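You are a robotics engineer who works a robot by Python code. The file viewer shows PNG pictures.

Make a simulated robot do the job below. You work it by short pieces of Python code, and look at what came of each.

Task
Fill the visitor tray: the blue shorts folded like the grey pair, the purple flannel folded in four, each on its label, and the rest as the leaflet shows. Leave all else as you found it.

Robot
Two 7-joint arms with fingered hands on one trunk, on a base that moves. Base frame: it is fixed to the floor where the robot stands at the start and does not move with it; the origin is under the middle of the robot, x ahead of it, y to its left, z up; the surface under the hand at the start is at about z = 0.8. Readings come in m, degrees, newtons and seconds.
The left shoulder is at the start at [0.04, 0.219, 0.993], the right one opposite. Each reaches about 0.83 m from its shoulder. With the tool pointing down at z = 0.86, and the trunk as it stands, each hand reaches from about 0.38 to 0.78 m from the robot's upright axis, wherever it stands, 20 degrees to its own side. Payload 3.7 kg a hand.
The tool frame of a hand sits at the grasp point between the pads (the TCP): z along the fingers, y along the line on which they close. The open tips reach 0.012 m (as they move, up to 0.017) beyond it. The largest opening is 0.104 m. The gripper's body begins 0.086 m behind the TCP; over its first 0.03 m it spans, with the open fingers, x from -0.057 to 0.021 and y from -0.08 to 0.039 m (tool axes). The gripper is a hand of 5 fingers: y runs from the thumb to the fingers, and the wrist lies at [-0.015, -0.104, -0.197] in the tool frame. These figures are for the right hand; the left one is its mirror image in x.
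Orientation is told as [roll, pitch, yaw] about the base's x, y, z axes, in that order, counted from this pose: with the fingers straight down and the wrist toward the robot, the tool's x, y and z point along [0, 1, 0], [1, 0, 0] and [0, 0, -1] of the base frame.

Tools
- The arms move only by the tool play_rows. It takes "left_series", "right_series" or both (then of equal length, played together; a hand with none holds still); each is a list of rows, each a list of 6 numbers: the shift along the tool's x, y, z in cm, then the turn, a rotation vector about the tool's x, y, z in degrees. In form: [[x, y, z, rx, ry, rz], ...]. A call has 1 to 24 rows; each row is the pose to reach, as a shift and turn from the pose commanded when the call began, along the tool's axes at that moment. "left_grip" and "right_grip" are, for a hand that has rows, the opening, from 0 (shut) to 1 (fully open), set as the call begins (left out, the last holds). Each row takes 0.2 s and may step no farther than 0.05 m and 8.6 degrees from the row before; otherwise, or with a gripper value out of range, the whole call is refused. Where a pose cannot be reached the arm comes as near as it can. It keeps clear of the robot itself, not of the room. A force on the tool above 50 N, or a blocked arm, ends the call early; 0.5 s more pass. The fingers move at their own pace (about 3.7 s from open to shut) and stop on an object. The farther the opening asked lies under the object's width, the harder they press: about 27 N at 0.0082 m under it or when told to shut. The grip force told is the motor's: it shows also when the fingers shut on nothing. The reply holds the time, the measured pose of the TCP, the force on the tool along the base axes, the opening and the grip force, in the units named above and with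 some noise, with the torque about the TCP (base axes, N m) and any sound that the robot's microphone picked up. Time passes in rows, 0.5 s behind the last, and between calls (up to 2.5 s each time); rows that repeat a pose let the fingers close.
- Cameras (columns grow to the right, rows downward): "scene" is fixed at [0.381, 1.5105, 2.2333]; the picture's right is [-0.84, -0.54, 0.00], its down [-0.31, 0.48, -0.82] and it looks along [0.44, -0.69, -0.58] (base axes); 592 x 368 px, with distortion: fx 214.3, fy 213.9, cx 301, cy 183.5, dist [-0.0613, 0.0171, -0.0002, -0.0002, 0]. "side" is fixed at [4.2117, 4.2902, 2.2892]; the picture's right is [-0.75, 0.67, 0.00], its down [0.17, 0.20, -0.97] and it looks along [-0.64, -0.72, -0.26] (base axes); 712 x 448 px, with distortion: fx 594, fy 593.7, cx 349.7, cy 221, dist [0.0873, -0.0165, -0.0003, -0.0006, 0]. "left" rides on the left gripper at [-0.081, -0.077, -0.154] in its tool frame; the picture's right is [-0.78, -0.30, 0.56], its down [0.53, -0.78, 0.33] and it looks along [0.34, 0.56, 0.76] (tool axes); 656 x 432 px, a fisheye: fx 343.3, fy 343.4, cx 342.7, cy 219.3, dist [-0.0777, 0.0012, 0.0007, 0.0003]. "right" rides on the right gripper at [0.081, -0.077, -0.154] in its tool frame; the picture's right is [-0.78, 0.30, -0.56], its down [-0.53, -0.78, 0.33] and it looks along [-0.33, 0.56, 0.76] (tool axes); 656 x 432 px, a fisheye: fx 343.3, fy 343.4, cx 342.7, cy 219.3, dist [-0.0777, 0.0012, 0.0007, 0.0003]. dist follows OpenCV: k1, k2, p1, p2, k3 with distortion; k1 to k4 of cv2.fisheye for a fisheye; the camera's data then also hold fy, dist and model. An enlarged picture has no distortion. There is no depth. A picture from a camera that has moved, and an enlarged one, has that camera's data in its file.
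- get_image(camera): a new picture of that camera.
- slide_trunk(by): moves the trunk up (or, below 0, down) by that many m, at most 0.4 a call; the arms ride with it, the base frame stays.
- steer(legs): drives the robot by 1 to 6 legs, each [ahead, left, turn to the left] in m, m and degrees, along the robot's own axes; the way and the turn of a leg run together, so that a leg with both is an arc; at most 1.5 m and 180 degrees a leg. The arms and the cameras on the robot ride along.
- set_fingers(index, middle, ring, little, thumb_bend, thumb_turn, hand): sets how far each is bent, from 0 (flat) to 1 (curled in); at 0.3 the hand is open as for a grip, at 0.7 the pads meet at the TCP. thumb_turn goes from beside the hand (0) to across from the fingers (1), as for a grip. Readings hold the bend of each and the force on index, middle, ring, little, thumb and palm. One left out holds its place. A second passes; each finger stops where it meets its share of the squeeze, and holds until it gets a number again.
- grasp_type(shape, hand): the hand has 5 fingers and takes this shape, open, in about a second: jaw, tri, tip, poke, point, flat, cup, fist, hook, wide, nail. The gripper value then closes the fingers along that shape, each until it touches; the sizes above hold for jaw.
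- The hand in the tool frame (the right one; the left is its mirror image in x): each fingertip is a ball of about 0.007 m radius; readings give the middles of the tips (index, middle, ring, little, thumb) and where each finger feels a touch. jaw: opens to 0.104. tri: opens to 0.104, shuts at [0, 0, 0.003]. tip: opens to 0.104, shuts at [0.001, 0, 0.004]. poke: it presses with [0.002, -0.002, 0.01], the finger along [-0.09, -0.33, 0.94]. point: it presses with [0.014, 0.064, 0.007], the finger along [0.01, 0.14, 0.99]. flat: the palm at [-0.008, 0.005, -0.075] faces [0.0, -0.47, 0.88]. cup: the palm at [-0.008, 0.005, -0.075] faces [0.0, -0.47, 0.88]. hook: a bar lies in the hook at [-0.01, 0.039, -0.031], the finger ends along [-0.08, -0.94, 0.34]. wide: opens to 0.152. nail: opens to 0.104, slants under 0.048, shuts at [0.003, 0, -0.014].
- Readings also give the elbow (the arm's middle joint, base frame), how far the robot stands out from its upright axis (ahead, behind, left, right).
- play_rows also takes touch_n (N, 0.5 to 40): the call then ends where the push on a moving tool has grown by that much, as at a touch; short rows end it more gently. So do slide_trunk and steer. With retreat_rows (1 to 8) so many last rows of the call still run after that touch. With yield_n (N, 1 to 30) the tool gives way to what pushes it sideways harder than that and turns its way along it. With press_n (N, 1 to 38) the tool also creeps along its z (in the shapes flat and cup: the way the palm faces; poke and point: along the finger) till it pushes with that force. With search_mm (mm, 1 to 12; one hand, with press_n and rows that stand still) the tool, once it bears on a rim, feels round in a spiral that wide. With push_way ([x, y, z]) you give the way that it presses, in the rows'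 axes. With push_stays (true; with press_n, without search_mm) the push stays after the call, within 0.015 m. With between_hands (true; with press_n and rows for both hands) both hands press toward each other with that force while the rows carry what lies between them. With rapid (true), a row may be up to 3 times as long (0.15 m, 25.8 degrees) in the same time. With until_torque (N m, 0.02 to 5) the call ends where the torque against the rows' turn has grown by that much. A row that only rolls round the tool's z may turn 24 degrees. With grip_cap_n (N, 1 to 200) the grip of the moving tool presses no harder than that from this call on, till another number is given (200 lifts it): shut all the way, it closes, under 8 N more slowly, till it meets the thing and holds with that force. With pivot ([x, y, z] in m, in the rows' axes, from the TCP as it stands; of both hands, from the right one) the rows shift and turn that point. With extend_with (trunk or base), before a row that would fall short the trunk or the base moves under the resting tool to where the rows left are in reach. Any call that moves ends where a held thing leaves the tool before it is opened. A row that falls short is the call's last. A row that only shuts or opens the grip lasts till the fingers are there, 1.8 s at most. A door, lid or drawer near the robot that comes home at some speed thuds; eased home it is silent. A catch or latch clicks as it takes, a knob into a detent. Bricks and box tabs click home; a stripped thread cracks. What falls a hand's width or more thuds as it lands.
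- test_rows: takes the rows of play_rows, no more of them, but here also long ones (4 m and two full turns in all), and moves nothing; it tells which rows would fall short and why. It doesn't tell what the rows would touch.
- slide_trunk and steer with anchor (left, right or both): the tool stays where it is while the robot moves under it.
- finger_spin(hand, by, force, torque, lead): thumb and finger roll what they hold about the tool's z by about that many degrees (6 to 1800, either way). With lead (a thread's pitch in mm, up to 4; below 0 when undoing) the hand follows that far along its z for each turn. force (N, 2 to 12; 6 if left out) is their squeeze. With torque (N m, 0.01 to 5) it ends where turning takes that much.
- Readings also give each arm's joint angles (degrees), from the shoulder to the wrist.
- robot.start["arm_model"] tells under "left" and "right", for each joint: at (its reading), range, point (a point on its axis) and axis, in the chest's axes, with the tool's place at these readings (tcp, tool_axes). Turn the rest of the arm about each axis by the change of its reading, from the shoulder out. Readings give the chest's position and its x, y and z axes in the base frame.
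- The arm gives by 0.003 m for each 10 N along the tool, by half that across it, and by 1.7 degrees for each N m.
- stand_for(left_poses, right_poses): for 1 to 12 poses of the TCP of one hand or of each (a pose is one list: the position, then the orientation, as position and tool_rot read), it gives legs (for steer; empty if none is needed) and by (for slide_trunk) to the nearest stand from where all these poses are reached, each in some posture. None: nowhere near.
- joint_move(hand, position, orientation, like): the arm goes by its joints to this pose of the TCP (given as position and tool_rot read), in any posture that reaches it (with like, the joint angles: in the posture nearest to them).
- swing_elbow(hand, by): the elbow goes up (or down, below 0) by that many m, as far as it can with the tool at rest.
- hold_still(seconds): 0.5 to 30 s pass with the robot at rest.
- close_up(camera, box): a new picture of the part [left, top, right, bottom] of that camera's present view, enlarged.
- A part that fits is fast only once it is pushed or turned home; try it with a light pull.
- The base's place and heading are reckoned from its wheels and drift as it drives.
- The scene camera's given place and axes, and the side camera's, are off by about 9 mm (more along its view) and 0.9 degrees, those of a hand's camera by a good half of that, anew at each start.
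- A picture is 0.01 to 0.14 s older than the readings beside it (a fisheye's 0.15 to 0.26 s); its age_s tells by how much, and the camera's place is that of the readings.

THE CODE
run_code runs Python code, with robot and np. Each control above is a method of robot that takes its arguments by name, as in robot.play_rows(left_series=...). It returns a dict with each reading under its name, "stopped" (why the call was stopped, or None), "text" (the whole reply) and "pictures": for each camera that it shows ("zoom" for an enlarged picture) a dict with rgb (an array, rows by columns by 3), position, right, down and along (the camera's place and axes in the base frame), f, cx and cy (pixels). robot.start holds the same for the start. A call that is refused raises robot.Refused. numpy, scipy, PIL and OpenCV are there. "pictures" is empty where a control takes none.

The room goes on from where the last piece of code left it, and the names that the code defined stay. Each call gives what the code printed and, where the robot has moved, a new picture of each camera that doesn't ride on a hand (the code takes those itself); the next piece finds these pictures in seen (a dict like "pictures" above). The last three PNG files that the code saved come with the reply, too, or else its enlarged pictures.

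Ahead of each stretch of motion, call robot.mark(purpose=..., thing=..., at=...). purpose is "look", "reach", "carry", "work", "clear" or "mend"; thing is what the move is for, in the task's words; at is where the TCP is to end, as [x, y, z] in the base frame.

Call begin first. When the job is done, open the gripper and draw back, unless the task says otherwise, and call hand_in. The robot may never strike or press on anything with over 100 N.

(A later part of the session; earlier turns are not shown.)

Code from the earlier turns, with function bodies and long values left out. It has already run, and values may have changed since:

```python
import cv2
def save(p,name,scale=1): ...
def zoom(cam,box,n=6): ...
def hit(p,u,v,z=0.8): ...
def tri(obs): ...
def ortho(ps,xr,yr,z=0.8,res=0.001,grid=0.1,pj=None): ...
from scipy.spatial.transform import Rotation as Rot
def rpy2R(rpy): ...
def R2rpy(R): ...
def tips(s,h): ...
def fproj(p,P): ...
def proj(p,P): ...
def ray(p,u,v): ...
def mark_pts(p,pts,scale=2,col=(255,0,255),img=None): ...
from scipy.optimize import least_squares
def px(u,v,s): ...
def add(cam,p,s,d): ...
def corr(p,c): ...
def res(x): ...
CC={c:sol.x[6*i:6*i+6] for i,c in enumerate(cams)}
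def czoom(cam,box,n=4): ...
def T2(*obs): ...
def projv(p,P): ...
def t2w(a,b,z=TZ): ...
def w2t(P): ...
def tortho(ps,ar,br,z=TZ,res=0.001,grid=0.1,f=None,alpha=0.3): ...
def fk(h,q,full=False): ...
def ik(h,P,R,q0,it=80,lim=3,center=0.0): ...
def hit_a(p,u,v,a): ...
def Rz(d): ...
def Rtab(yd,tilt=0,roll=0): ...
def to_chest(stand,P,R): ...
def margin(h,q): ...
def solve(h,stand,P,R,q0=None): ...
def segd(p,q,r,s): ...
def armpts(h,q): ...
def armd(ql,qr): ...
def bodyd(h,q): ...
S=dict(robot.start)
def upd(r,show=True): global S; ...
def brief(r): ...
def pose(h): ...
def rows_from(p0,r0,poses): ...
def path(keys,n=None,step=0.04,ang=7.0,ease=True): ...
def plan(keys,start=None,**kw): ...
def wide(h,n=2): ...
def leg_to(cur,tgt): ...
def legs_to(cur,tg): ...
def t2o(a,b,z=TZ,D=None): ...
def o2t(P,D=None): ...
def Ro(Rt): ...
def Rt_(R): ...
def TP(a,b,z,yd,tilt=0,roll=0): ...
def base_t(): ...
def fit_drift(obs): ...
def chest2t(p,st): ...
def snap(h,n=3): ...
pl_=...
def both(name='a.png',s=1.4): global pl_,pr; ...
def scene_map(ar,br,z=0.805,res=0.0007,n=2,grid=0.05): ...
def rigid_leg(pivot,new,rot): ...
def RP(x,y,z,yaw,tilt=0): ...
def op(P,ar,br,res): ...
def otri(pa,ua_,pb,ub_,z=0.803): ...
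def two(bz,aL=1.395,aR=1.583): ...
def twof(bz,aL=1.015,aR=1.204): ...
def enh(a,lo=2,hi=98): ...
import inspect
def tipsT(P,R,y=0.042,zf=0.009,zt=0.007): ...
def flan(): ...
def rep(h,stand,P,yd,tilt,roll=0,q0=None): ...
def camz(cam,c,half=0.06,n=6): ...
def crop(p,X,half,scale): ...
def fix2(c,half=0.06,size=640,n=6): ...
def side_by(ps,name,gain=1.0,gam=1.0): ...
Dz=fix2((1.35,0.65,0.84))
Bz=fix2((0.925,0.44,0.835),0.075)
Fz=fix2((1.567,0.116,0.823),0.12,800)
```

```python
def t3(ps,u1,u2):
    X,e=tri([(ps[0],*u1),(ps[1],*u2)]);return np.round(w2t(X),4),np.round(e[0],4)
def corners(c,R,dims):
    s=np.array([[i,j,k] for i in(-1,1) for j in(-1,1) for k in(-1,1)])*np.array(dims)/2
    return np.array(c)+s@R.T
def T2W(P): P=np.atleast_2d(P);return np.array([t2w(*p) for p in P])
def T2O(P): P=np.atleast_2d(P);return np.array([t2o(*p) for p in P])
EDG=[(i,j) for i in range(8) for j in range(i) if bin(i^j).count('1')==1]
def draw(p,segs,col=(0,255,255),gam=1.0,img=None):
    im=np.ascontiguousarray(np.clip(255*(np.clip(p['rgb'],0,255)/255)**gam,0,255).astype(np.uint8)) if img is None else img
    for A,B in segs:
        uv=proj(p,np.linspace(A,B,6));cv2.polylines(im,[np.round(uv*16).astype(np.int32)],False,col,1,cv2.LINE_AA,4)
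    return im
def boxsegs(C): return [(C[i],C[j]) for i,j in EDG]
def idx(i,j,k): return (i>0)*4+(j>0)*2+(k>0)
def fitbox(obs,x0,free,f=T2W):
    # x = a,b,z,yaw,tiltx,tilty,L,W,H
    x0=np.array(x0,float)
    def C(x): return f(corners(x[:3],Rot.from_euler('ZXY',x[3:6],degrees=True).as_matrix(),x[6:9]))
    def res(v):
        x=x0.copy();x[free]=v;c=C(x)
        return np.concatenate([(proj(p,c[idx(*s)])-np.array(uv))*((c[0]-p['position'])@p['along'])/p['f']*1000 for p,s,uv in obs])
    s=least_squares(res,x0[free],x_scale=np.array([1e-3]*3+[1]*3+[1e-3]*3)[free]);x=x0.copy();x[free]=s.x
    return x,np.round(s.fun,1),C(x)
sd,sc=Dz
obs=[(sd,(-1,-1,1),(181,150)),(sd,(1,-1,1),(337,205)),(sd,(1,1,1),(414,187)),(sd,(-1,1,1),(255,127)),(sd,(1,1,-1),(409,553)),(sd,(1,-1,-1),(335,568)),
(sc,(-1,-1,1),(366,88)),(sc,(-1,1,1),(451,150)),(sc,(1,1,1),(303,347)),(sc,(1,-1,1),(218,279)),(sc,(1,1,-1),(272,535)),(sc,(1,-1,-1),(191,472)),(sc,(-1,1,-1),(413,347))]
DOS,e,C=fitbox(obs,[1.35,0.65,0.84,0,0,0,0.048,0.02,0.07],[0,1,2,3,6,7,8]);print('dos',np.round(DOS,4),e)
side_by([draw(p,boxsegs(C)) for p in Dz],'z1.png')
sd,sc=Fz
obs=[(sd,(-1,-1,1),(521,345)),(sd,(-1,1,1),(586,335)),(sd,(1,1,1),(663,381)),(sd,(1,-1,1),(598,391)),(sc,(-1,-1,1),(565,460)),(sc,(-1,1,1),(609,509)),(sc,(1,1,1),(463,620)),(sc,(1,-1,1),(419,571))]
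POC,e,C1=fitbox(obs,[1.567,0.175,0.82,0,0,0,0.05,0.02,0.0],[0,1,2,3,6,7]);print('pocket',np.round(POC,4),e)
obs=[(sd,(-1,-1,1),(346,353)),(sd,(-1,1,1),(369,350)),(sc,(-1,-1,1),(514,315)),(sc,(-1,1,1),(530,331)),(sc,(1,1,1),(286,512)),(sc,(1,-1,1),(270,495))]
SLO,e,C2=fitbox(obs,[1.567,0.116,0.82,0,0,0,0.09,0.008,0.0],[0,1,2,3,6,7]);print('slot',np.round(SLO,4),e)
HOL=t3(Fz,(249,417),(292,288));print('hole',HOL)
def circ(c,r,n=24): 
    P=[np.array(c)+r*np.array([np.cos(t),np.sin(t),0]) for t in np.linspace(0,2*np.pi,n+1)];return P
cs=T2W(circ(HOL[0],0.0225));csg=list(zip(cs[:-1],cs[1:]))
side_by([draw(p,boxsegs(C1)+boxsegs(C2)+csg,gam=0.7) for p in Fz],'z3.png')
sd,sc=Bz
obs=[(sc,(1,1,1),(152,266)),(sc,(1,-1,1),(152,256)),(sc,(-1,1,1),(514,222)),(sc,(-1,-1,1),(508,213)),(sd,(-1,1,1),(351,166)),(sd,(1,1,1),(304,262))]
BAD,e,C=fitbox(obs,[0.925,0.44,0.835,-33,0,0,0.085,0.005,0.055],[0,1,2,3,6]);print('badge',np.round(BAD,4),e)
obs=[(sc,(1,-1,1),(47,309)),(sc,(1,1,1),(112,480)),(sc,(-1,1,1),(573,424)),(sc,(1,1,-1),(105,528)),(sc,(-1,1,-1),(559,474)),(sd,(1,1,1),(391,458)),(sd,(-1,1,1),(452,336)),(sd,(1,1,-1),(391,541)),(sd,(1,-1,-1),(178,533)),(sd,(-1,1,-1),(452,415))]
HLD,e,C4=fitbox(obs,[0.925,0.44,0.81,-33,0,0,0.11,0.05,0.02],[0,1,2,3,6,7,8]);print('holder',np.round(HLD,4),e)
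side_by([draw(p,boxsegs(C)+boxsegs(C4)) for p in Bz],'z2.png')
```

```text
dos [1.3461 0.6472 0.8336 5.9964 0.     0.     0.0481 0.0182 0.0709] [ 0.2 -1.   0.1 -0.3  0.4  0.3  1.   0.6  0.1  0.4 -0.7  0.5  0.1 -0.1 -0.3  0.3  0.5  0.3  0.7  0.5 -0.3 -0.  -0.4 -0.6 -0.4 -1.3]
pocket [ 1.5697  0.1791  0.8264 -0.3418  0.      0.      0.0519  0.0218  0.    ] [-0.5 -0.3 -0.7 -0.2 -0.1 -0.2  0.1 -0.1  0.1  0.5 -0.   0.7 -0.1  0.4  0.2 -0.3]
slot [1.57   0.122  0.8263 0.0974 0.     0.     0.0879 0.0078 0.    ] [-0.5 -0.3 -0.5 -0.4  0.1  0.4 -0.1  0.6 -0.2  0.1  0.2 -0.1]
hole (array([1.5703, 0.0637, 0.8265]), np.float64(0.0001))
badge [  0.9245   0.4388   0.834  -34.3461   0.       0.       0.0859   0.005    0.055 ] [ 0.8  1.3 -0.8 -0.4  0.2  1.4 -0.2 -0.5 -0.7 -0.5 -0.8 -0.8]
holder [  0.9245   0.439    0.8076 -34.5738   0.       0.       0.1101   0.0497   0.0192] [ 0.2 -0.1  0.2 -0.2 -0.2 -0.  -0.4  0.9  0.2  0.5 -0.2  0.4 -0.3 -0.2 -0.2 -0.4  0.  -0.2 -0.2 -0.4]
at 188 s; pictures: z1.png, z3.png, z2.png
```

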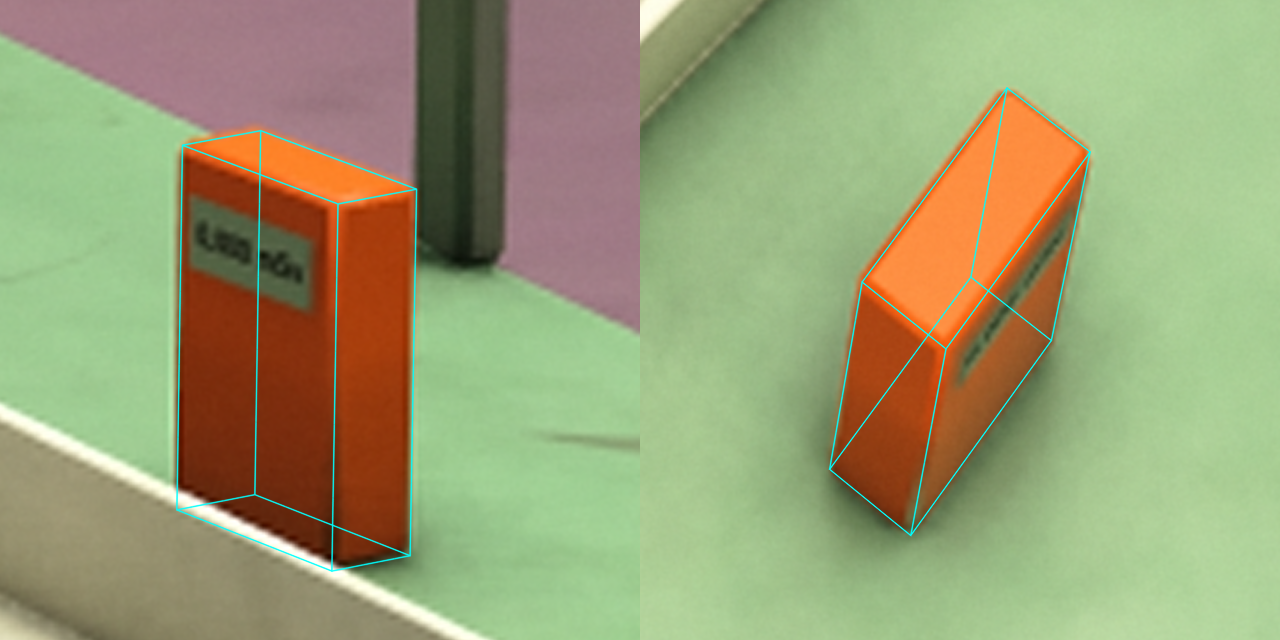

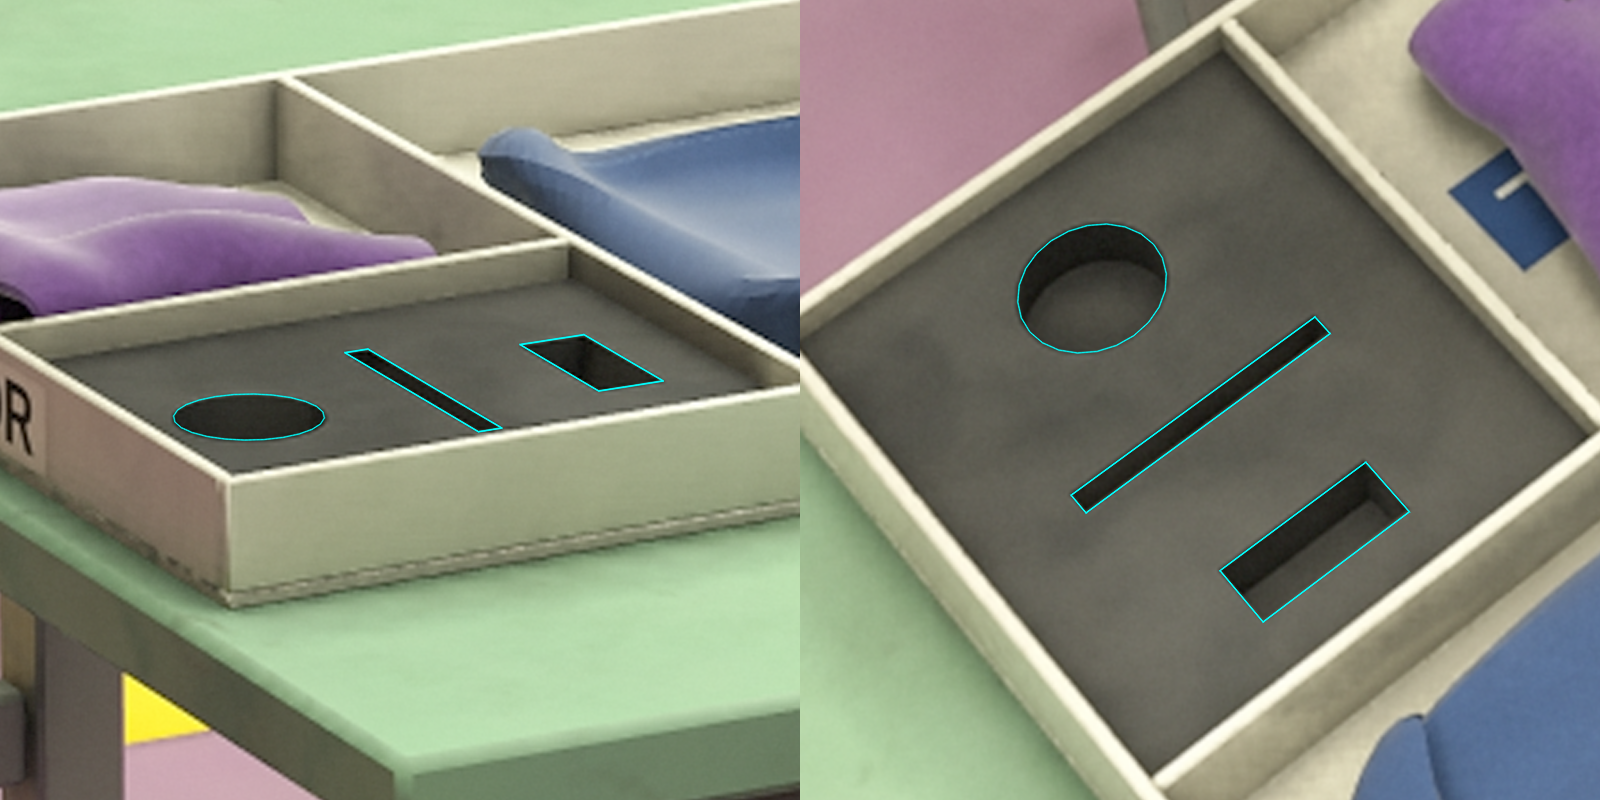

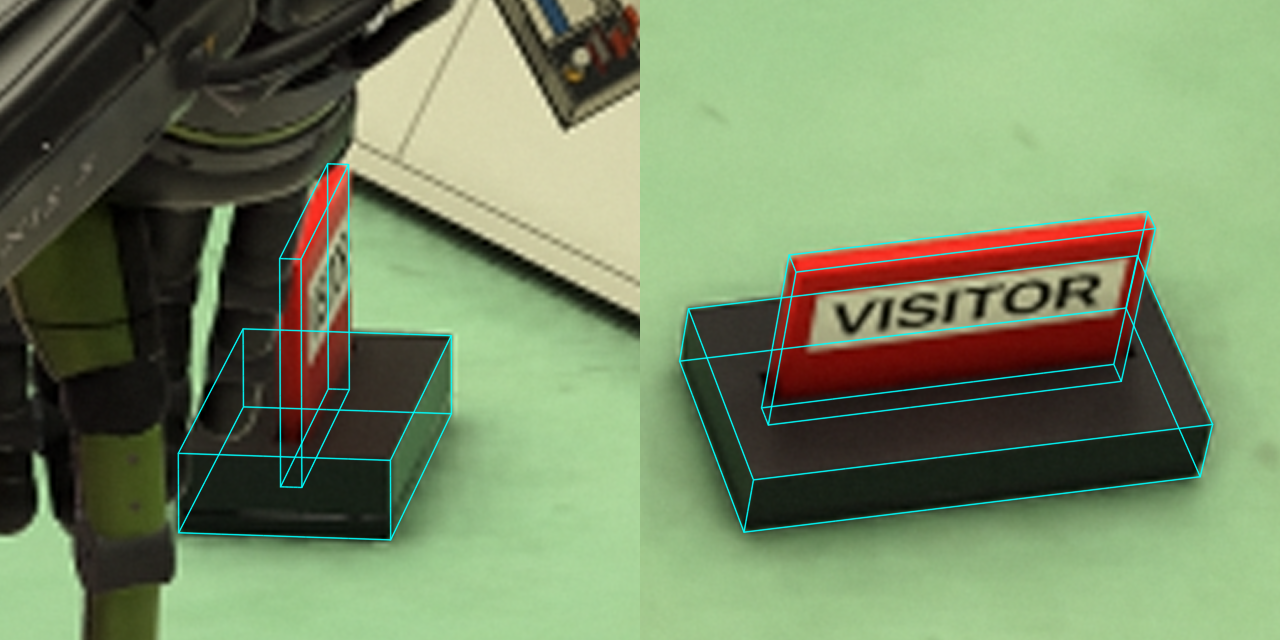

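```python
def rep(h,stand,P,yd,tilt,roll=0,q0=None):
    q,e=solve(h,stand,np.array(P),Rtab(yd,tilt,roll),q0)
    _,_,pts,_=fk(h,q,True);el=Rz(stand[2])@pts[3]+np.array([stand[0],stand[1],stand[3]])
    return '%s e=%.3f m=%.0f q=%s elbow %s'%(h[0],e,margin(h,q),np.round(q).astype(int).tolist(),np.round(el,2))
for st in [(1.14,-0.13,105,1.06),(1.15,-0.14,108,1.06),(1.17,-0.14,110,1.06),(1.14,-0.12,108,1.06)]:
    print(st)
    for z in(0.857,0.93):
        print('  ',rep('right',st,(1.346,0.647,z),96,0),'|',rep('left',st,(0.9245,0.439,z),55.5,0))
for st in [(1.53,-0.29,90,1.06),(1.5,-0.30,90,1.06),(1.5,-0.30,80,1.06),(1.53,-0.32,90,1.12),(1.45,-0.30,80,1.06)]:
    print(st)
    print('  dos',rep('right',st,(1.57,0.179,0.865),90,0))
    print('  bad',rep('left',st,(1.57,0.122,0.855),90,0))
    print('  jar',rep('right',st,(1.717,0.404,0.835),90,0),rep('right',st,(1.717,0.404,0.835),110,0))
    for yd in (25,45,140,160): print('  hole',yd,rep('right',st,(1.57,0.064,0.84),yd,0))
Jz=fix2((1.717,0.404,0.82),0.05);side_by(Jz,'z1.png')
```

```text
(1.14, -0.13, 105, 1.06)
   r e=0.000 m=42 q=[79, 37, -62, 44, 60, -62, 14] elbow [1.45 0.26 1.02] | l e=0.000 m=48 q=[76, 25, -66, 73, 76, -66, -6] elbow [0.73 0.1  0.99]
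   r e=0.000 m=40 q=[87, 36, -62, 42, 61, -69, 12] elbow [1.44 0.27 1.06] | l e=0.000 m=43 q=[84, 24, -65, 72, 80, -72, -5] elbow [0.73 0.11 1.04]
(1.15, -0.14, 108, 1.06)
   r e=0.000 m=43 q=[79, 40, -61, 45, 60, -62, 15] elbow [1.45 0.26 1.02] | l e=0.000 m=42 q=[76, 19, -65, 65, 77, -66, -12] elbow [0.76 0.09 1.  ]
   r e=0.000 m=40 q=[87, 39, -62, 42, 60, -69, 13] elbow [1.44 0.27 1.06] | l e=0.000 m=41 q=[84, 18, -64, 63, 81, -72, -11] elbow [0.76 0.1  1.04]
(1.17, -0.14, 110, 1.06)
   r e=0.000 m=47 q=[78, 42, -62, 49, 59, -63, 19] elbow [1.47 0.27 1.02] | l e=0.000 m=40 q=[77, 17, -64, 60, 78, -67, -17] elbow [0.78 0.08 1.  ]
   r e=0.000 m=45 q=[86, 41, -62, 47, 60, -70, 16] elbow [1.46 0.28 1.05] | l e=0.000 m=39 q=[85, 16, -63, 59, 82, -73, -16] elbow [0.78 0.09 1.04]
(1.14, -0.12, 108, 1.06)
   r e=0.000 m=51 q=[76, 46, -62, 55, 60, -64, 19] elbow [1.47 0.27 1.01] | l e=0.000 m=45 q=[76, 22, -66, 73, 76, -66, -7] elbow [0.73 0.1  1.  ]
   r e=0.000 m=44 q=[85, 45, -63, 53, 62, -71, 17] elbow [1.46 0.28 1.05] | l e=0.000 m=43 q=[84, 21, -66, 71, 81, -72, -6] elbow [0.74 0.11 1.04]
(1.53, -0.29, 90, 1.06)
  dos r e=0.000 m=24 q=[87, 27, -87, 115, 52, -91, 86] elbow [1.88 0.04 1.05]
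  bad l e=0.000 m=19 q=[91, 12, -93, 115, 54, -96, 102] elbow [1.27 0.06 1.07]
  jar r e=0.000 m=48 q=[77, 25, -69, 59, 52, -65, 34] elbow [1.87 0.04 1.  ] r e=0.000 m=48 q=[76, 25, -64, 54, 65, -61, 5] elbow [1.87 0.04 1.  ]
  hole 25 r e=0.048 m=3 q=[99, 8, -101, 106, 86, -112, 155] elbow [1.77 0.06 1.1 ]
  hole 45 r e=0.000 m=13 q=[106, 7, -108, 121, 81, -102, 157] elbow [1.77 0.06 1.14]
  hole 140 r e=0.000 m=10 q=[73, 42, -77, 134, 58, -71, 42] elbow [ 1.95 -0.01  0.99]
  hole 160 r e=0.000 m=16 q=[70, 44, -72, 128, 73, -65, 12] elbow [ 1.95 -0.02  0.98]
(1.5, -0.3, 90, 1.06)
  dos r e=0.000 m=26 q=[86, 32, -85, 115, 51, -89, 82] elbow [1.87 0.02 1.04]
  bad l e=0.000 m=20 q=[91, 7, -93, 108, 54, -95, 101] elbow [1.26 0.06 1.07]
  jar r e=0.000 m=49 q=[77, 26, -68, 55, 54, -64, 29] elbow [1.84 0.03 1.  ] r e=0.000 m=46 q=[76, 25, -61, 48, 67, -61, -2] elbow [1.84 0.03 1.  ]
  hole 25 r e=0.000 m=4 q=[108, 9, -111, 116, 91, -102, 168] elbow [1.75 0.04 1.15]
  hole 45 r e=0.000 m=11 q=[105, 14, -108, 124, 78, -104, 153] elbow [1.78 0.04 1.13]
  hole 140 r e=0.000 m=10 q=[71, 48, -74, 134, 61, -69, 35] elbow [ 1.94 -0.05  0.99]
  hole 160 r e=0.000 m=17 q=[68, 49, -69, 127, 77, -65, 5] elbow [ 1.95 -0.05  0.98]
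(1.5, -0.3, 80, 1.06)
  dos r e=0.000 m=30 q=[86, 20, -86, 106, 52, -85, 77] elbow [ 1.86 -0.01  1.04]
  bad l e=0.000 m=16 q=[92, 17, -93, 116, 55, -99, 107] elbow [1.27 0.09 1.07]
  jar r e=0.000 m=27 q=[81, 4, -66, 30, 56, -58, 16] elbow [1.78 0.01 1.02] r e=0.001 m=6 q=[85, -3, -55, 8, 70, -55, -26] elbow [1.75 0.02 1.05]
  hole 25 r e=0.000 m=12 q=[106, -1, -108, 108, 88, -103, 160] elbow [1.76 0.01 1.14]
  hole 45 r e=0.000 m=13 q=[103, 5, -106, 117, 75, -102, 146] elbow [1.78 0.01 1.13]
  hole 140 r e=0.000 m=18 q=[73, 36, -77, 126, 63, -68, 29] elbow [ 1.94 -0.07  0.99]
  hole 160 r e=0.000 m=25 q=[71, 36, -72, 119, 79, -66, -1] elbow [ 1.93 -0.08  0.98]
(1.53, -0.32, 90, 1.12)
  dos r e=0.000 m=28 q=[75, 26, -84, 107, 41, -87, 80] elbow [1.87 0.01 1.05]
  bad l e=0.000 m=21 q=[77, 13, -90, 108, 40, -94, 94] elbow [1.26 0.03 1.05]
  jar r e=0.000 m=38 q=[74, 16, -67, 40, 51, -56, 26] elbow [1.82 0.02 1.04] r e=0.000 m=30 q=[74, 15, -60, 32, 65, -53, -9] elbow [1.81 0.02 1.04]
  hole 25 r e=0.000 m=6 q=[94, 5, -109, 106, 80, -107, 166] elbow [1.76 0.04 1.13]
  hole 45 r e=0.000 m=7 q=[90, 10, -106, 114, 65, -108, 150] elbow [1.78 0.04 1.11]
  hole 140 r e=0.000 m=18 q=[62, 41, -76, 126, 50, -66, 34] elbow [ 1.94 -0.06  1.01]
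  hole 160 r e=0.000 m=24 q=[61, 42, -73, 120, 68, -61, 4] elbow [ 1.95 -0.06  1.  ]
(1.45, -0.3, 80, 1.06)
  dos r e=0.000 m=32 q=[84, 28, -83, 110, 52, -83, 71] elbow [ 1.85 -0.04  1.03]
  bad l e=0.000 m=17 q=[92, 8, -94, 107, 56, -98, 108] elbow [1.27 0.09 1.07]
  jar r e=0.000 m=26 q=[81, 8, -64, 28, 59, -57, 9] elbow [1.75 0.01 1.02] r e=0.005 m=8 q=[84, 3, -54, 10, 71, -57, -29] elbow [1.73 0.01 1.04]
  hole 25 r e=0.000 m=12 q=[106, 9, -109, 115, 84, -103, 158] elbow [ 1.76 -0.    1.14]
  hole 45 r e=0.000 m=12 q=[102, 15, -106, 123, 71, -103, 142] elbow [ 1.79 -0.01  1.12]
  hole 140 r e=0.000 m=17 q=[70, 45, -72, 127, 68, -66, 20] elbow [ 1.92 -0.11  0.99]
  hole 160 r e=0.000 m=24 q=[68, 44, -68, 120, 84, -66, -9] elbow [ 1.92 -0.11  0.98]
at 188 s; pictures: z1.png
```

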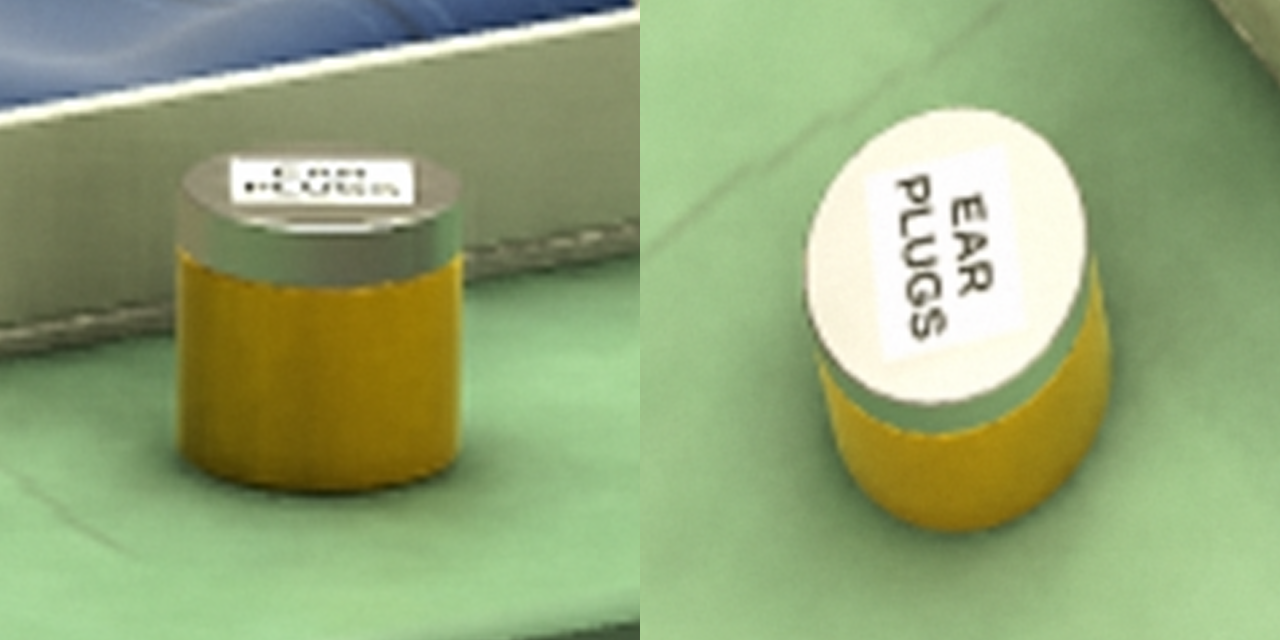

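```python
legs=legs_to(base_t(),[(1.14,-0.13,105)]);print(legs)
robot.mark(purpose='reach',thing='dosimeter and visitor badge',at=[float(v) for v in t2o(1.346,0.647,0.857)])
r=upd(robot.steer(legs=legs))
print(r['text'][:300])
r=upd(robot.grasp_type(shape='tri',hand='right'),False)
r=upd(robot.grasp_type(shape='tri',hand='left'))
print(base_t(),o2t(pose('right')[0]),o2t(pose('left')[0]))
for h in('right','left'):
    p,R=pose(h);print(h,np.round((np.array(tips(S,h))-p)@R,4))
both('a.png')
```

```text
[[0.16105354158134558, -0.07727959818024885, 15.035572307261932]]
t 190.4 stopped: None base [1.2475, 0.3989, 178.4] chest z 1.0625
  left [0.7968, 0.1321, 0.9688] [-0.1, 0.0, 178.5] F [-0.2, 0.2, 0.3] gap 0.0635 gf 0.1 [0.1, 0.0, 0.1, 0.0, 0.0, 0.1] q [108.4, 72.3, -88.7, 124.5, 75.9, -79.6, 53.5]
  right [0.8028, 0.7221, 0.9341] [0.1, -5.3, -104.4] F [-0.4, 0.3, -0.3] gap 0.0702 gf 0.0 [0.1, 0.0, 0.0, 0.0, 0.1, 0.0] q [57.7, 63.2, -33.6, 92.2, 110.5, -91.1, -49.7]
time: 190.4
left_position: [0.7968, 0.1321, 0.9688]
left_tool_rot: [-0.1, 0.0, 178.5]
left_wrist_force: [-0.2, 0.2, 0.3]
left_torque: [-0.04, -0.07, 0.0]
left_finger_gap: 0.0635
left_gripper_force: 0.1
left_shape: jaw
left_bend: [0.46, 0.46, 0.46, 0.46, 0.46, 1.0]
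left_finger forces: [0.1, 0.0, 0.1,
t 192.5 stopped: None base [1.2474, 0.399, 178.4] chest z 1.0624
  left [0.7978, 0.1318, 0.9691] [-0.1, -0.1, 178.5] F [0.0, 0.2, 0.0] gap 0.098 gf 0.1 [0.1, 0.1, 0.1, 0.0, 0.1, 0.0] q [108.4, 72.3, -88.7, 124.6, 75.9, -79.6, 53.5]
  right [0.8037, 0.7217, 0.935] [0.0, -5.3, -104.4] F [-0.6, 0.3, -0.3] gap 0.098 gf 0.1 [0.0, 0.0, 0.1, 0.1, 0.1, 0.0] q [57.7, 63.2, -33.6, 92.3, 110.5, -91.1, -49.7]
[  1.1366  -0.1343 104.8644] [1.3203 0.3826 0.935 ] [0.7529 0.2211 0.9691]
right [[ 0.0079  0.0594  0.0026]
 [-0.0081  0.0586  0.0041]
 [-0.0249 -0.0073 -0.055 ]
 [-0.0357 -0.0078 -0.0624]
 [ 0.0004 -0.0594  0.0024]]
left [[-0.0087  0.0585  0.0028]
 [ 0.0089  0.0594  0.0038]
 [ 0.0252 -0.0068 -0.0536]
 [ 0.0363 -0.0102 -0.0555]
 [ 0.0004 -0.0597  0.0014]]
at 196 s; pictures: scene, side, a.png
```

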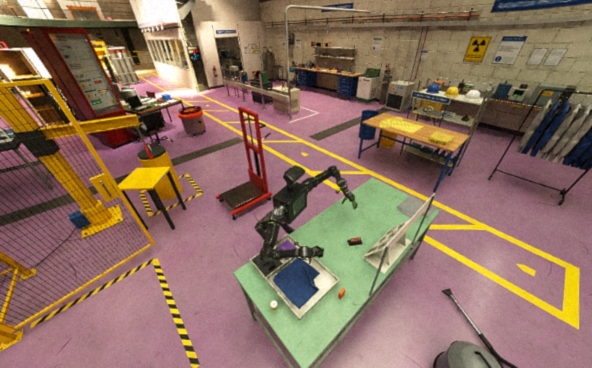

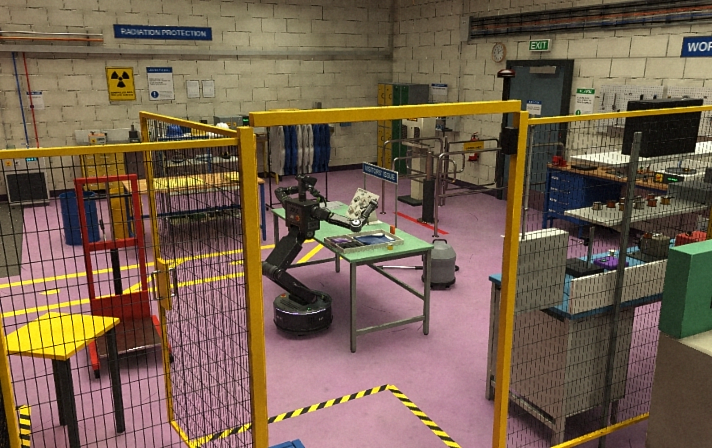

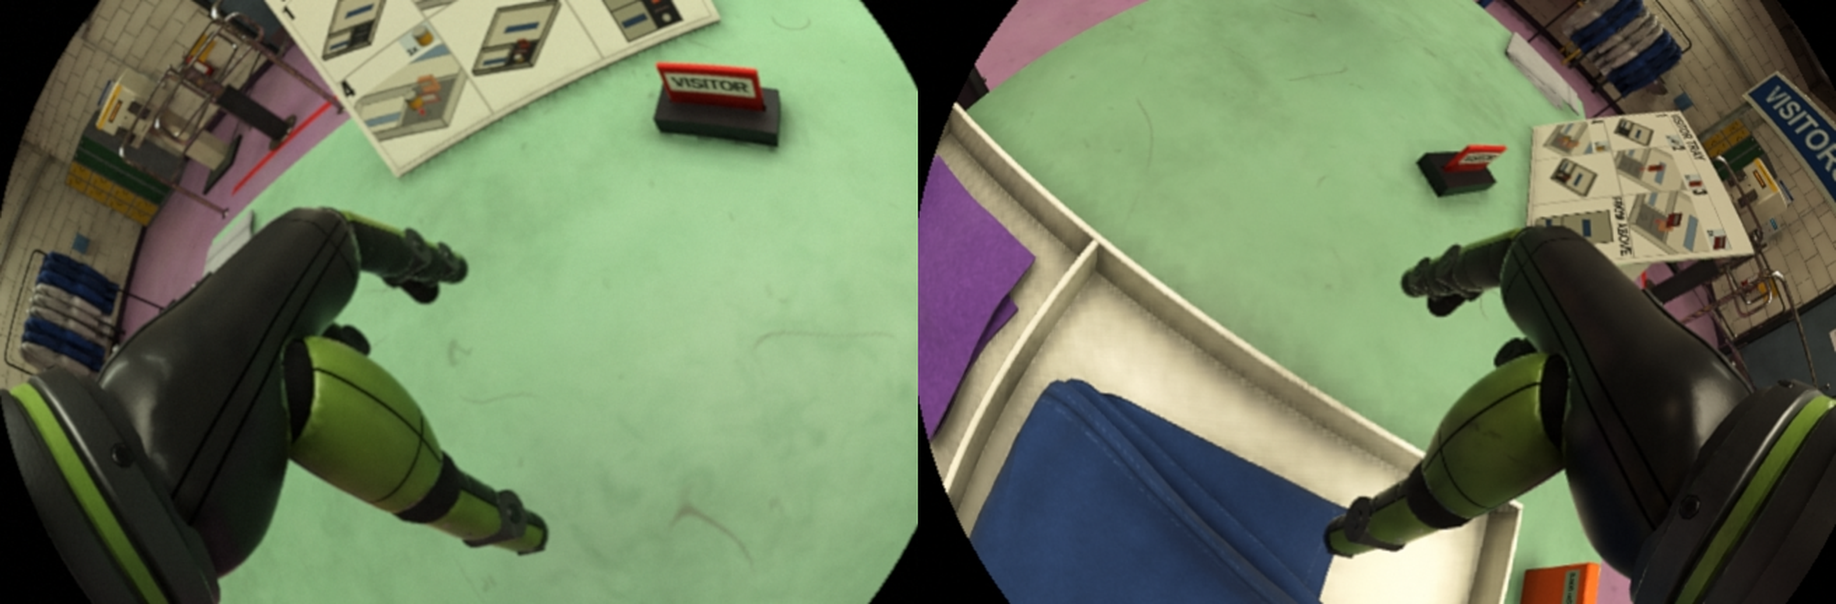

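```python
kr=[TP(1.338,0.56,0.935,120,2),TP(1.346,0.647,0.905,96,0)]
kl=[TP(0.87,0.37,0.94,70,0),TP(0.9245,0.439,0.897,55.5,0)]
kw=plan({'right':kr,'left':kl},step=0.035,ang=7);print(len(kw['right_series']))
t=robot.test_rows(**kw)['text'];print(t[:200])
if t.startswith('every row'):
    robot.mark(purpose='reach',thing='dosimeter and visitor badge',at=[float(v) for v in kr[-1][0]])
    r=upd(robot.play_rows(**kw,right_grip=0.42,left_grip=0.30))
    both('a.png')
    def tipsegs(h,d=np.zeros(3),which=(0,1,4)):
        out=[]
        for i in which:
            c=o2t(np.array(tips(S,h)[i]))+d
            for ax in np.eye(3): out.append((t2w(*(c-0.007*ax)),t2w(*(c+0.007*ax))))
        return out
    Dz2=fix2((1.346,0.647,0.875),0.07);side_by([draw(p,tipsegs('right'),gam=0.7) for p in Dz2],'z1.png')
    Bz2=fix2((0.9245,0.439,0.87),0.07);side_by([draw(p,tipsegs('left'),gam=0.7) for p in Bz2],'z2.png')
```

```text
14
every row is in reach
left fingertips at the last pose, as now bent (base frame): [[0.608, 0.407, 0.894], [0.593, 0.397, 0.894], [0.623, 0.336, 0.952], [0.614, 0.327, 0.959], [0.675, 0.31, 0.896]]
rig
t 202.5 stopped: None base [1.2474, 0.399, 178.4] chest z 1.0625
  left [0.6373, 0.357, 0.8973] [0.0, -0.1, 129.1] F [-0.2, 0.1, 0.2] gap 0.0294 gf 0.0 [0.0, 0.1, 0.0, 0.0, 0.1, 0.0] q [91.8, 27.7, -86.6, 74.4, 92.1, -57.3, -3.1]
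  right [0.5568, 0.8216, 0.9046] [0.0, -0.1, 169.8] F [-0.3, 0.4, -0.2] gap 0.0424 gf 0.1 [0.0, 0.0, 0.0, 0.0, 0.0, 0.0] q [79.5, 35.4, -48.7, 45.0, 51.3, -70.6, 10.2]
   ["left joints allow a turn about the tool's z of: [50.0, -140.0]", "right joints allow a turn about the tool's z of: [60.0, -30.0]"]
at 202 s; pictures: scene, side, a.png, z1.png, z2.png
```

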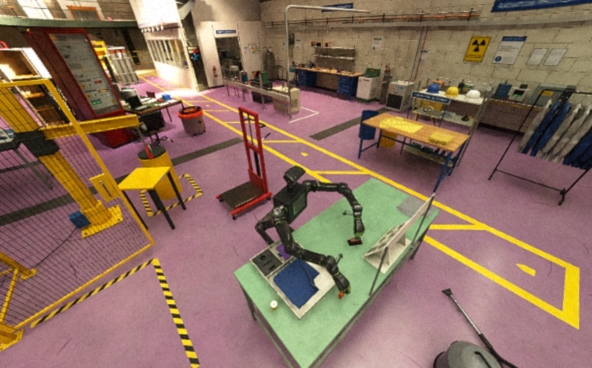

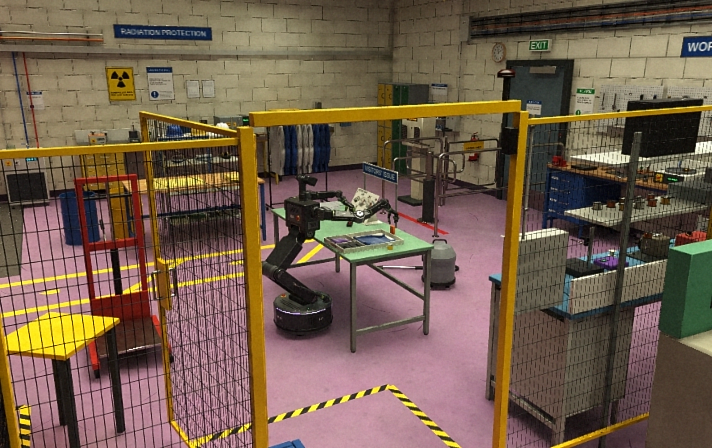

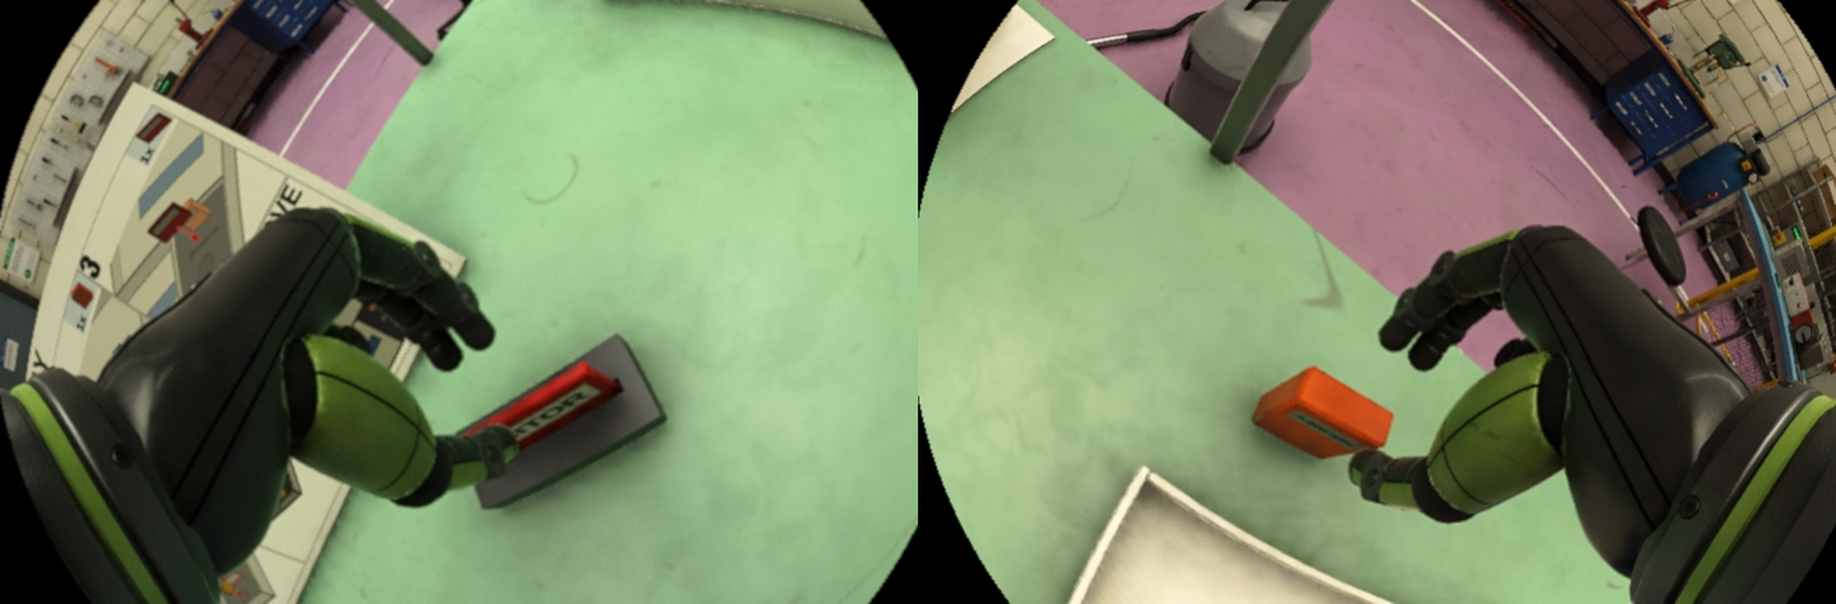

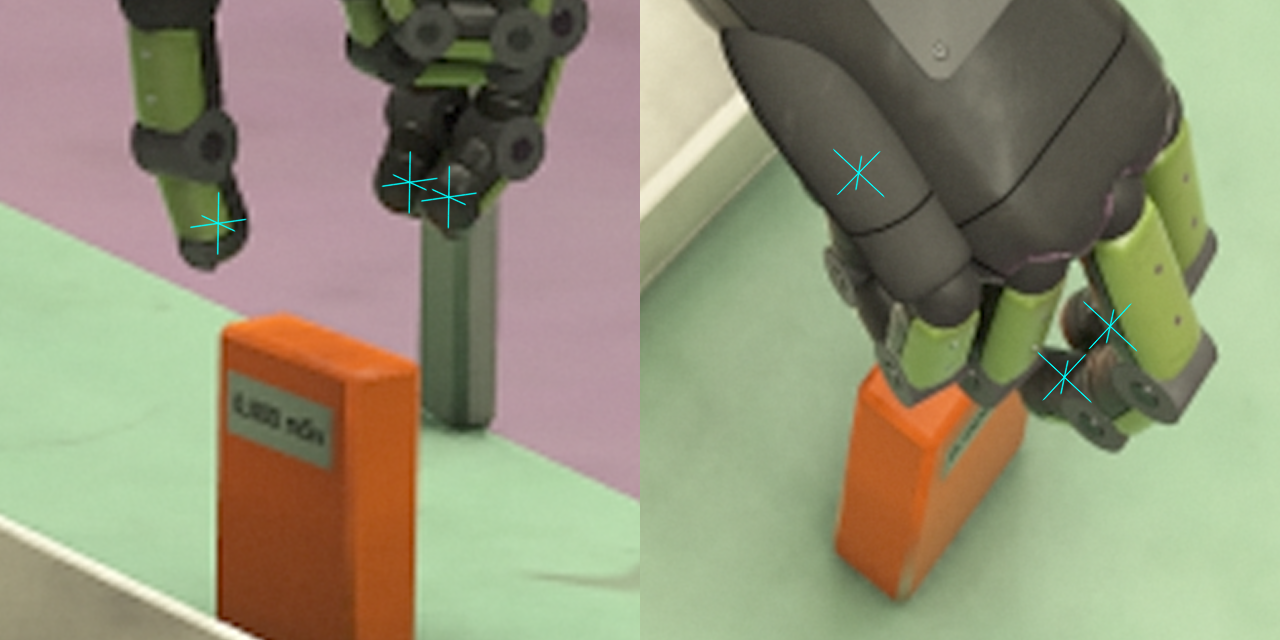

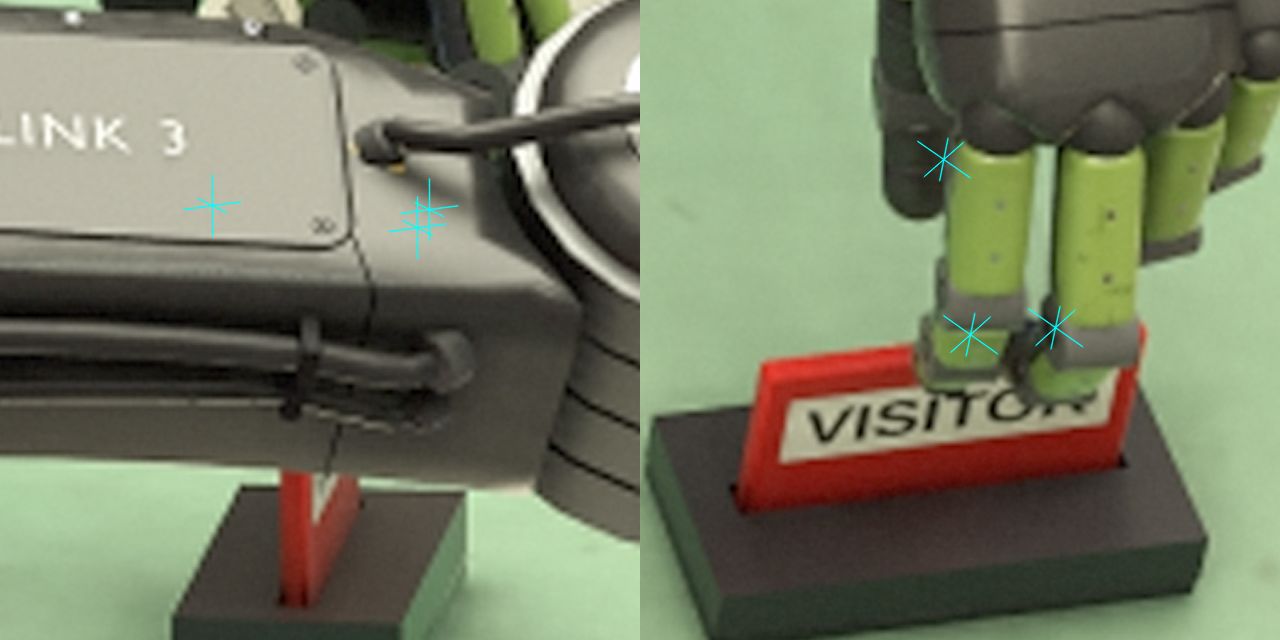

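```python
def boxC(x,f=T2W): return f(corners(x[:3],Rot.from_euler('ZXY',x[3:6],degrees=True).as_matrix(),x[6:9]))
def handz(h,X,half=0.07,size=800,n=3):
    p0=snap(h,1);uv=proj(p0,X);r=half*343/np.linalg.norm(X-p0['position'])
    bx=[int(max(0,uv[0]-r)),int(max(0,uv[1]-r)),int(min(655,uv[0]+r)),int(min(431,uv[1]+r))]
    raw=zoom(h,bx,n);q=fixcam(raw,p0);
    s=size/q['rgb'].shape[0];M=np.array([[s,0,0],[0,s,0]],float)
    q['rgb']=np.clip(cv2.warpAffine(q['rgb'].astype(np.float32),M,(int(q['rgb'].shape[1]*s),size),flags=cv2.INTER_CUBIC),0,255)
    q['f']*=s;q['cx']*=s;q['cy']*=s
    return q
def fixcam(z,p0):
    # carry the correction of the whole camera (p0) over to an enlarged picture that may look another way
    M0=np.stack([p0['raw'][k] for k in('right','down','along')],1);M1=np.stack([p0[k] for k in('right','down','along')],1)
    Q=M1@np.linalg.inv(M0);q=dict(z)
    for k in('right','down','along'): q[k]=Q@np.array(z[k])
    q['position']=np.array(z['position'])+p0['position']-p0['raw']['position'];return q
hr=handz('right',t2o(1.346,0.647,0.86));hl=handz('left',t2o(0.9245,0.439,0.85),0.085)
def tipsO(h,which=(0,1,4)):
    return [(np.array(tips(S,h)[i])-0.007*ax,np.array(tips(S,h)[i])+0.007*ax) for i in which for ax in Ro(np.eye(3)).T]
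side_by([draw(hl,boxsegs(boxC(BAD,T2O))+boxsegs(boxC(HLD,T2O))+tipsO('left'),gam=0.7),draw(hr,boxsegs(boxC(DOS,T2O))+tipsO('right'),gam=0.7)],'z1.png')
print(hl['rgb'].shape,hr['rgb'].shape,hl['along'],pl_['along'])
```

```text
(800, 800, 3) (800, 800, 3) [-0.6038  0.2237 -0.7651] [-0.6038  0.2237 -0.7651]
at 202 s; pictures: z1.png
```

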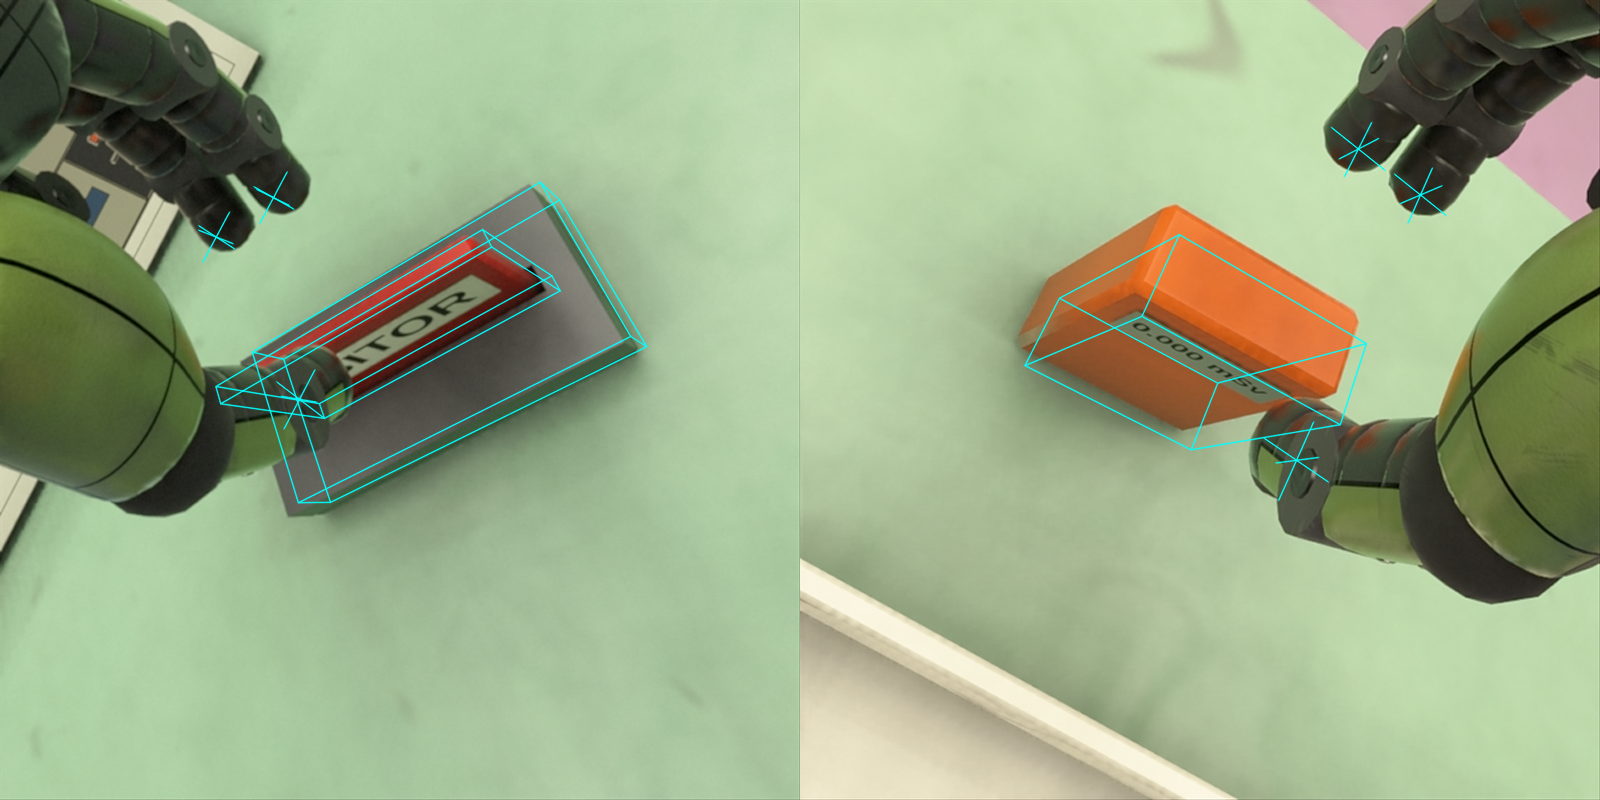

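```python
PR,RR=TP(1.3446,0.649,0.8595,96,0)
PL,RL=TP(0.9245,0.439,0.8545,55.5,0);PL=PL+RL@np.array([0.004,-0.0045,-0.004])
up=np.array([0,0,1.])
kw=plan({'right':[(PR+0.022*up,RR),(PR,RR)],'left':[(PL+0.02*up,RL),(PL,RL)]},step=0.016,ang=7);print(len(kw['right_series']))
robot.mark(purpose='reach',thing='dosimeter and visitor badge',at=[float(v) for v in PR])
r=upd(robot.play_rows(**kw,right_grip=0.33,left_grip=0.22))
hr=handz('right',t2o(1.346,0.647,0.85));hl=handz('left',t2o(0.9245,0.439,0.85),0.075)
side_by([hl,hr],'z3.png',gam=0.7)
Dz2=fix2((1.346,0.647,0.85),0.07);side_by([draw(p,tipsegs('right'),gam=0.7) for p in Dz2],'z1.png')
Bz2=fix2((0.9245,0.439,0.85),0.07);side_by([draw(p,tipsegs('left'),gam=0.7) for p in Bz2],'z2.png')
```

```text
5
t 203.9 stopped: None base [1.2474, 0.399, 178.4] chest z 1.0625
  left [0.637, 0.3518, 0.858] [0.0, 0.0, 129.1] F [0.2, 0.2, 0.1] gap 0.023 gf 0.0 [0.0, 0.1, 0.1, 0.0, 0.1, 0.0] q [87.7, 28.4, -87.2, 74.8, 89.8, -54.0, -3.8]
  right [0.5555, 0.8194, 0.86] [0.0, -0.1, 169.4] F [-0.1, 0.2, -0.3] gap 0.0348 gf 0.1 [0.1, 0.0, 0.0, 0.0, 0.0, 0.1] q [74.6, 35.3, -48.4, 45.5, 50.3, -66.3, 11.7]
   ["left joints allow a turn about the tool's z of: [50.0, -140.0]", "right joints allow a turn about the tool's z of: [50.0, -30.0]"]
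at 204 s; pictures: scene, side, z3.png, z1.png, z2.png
```

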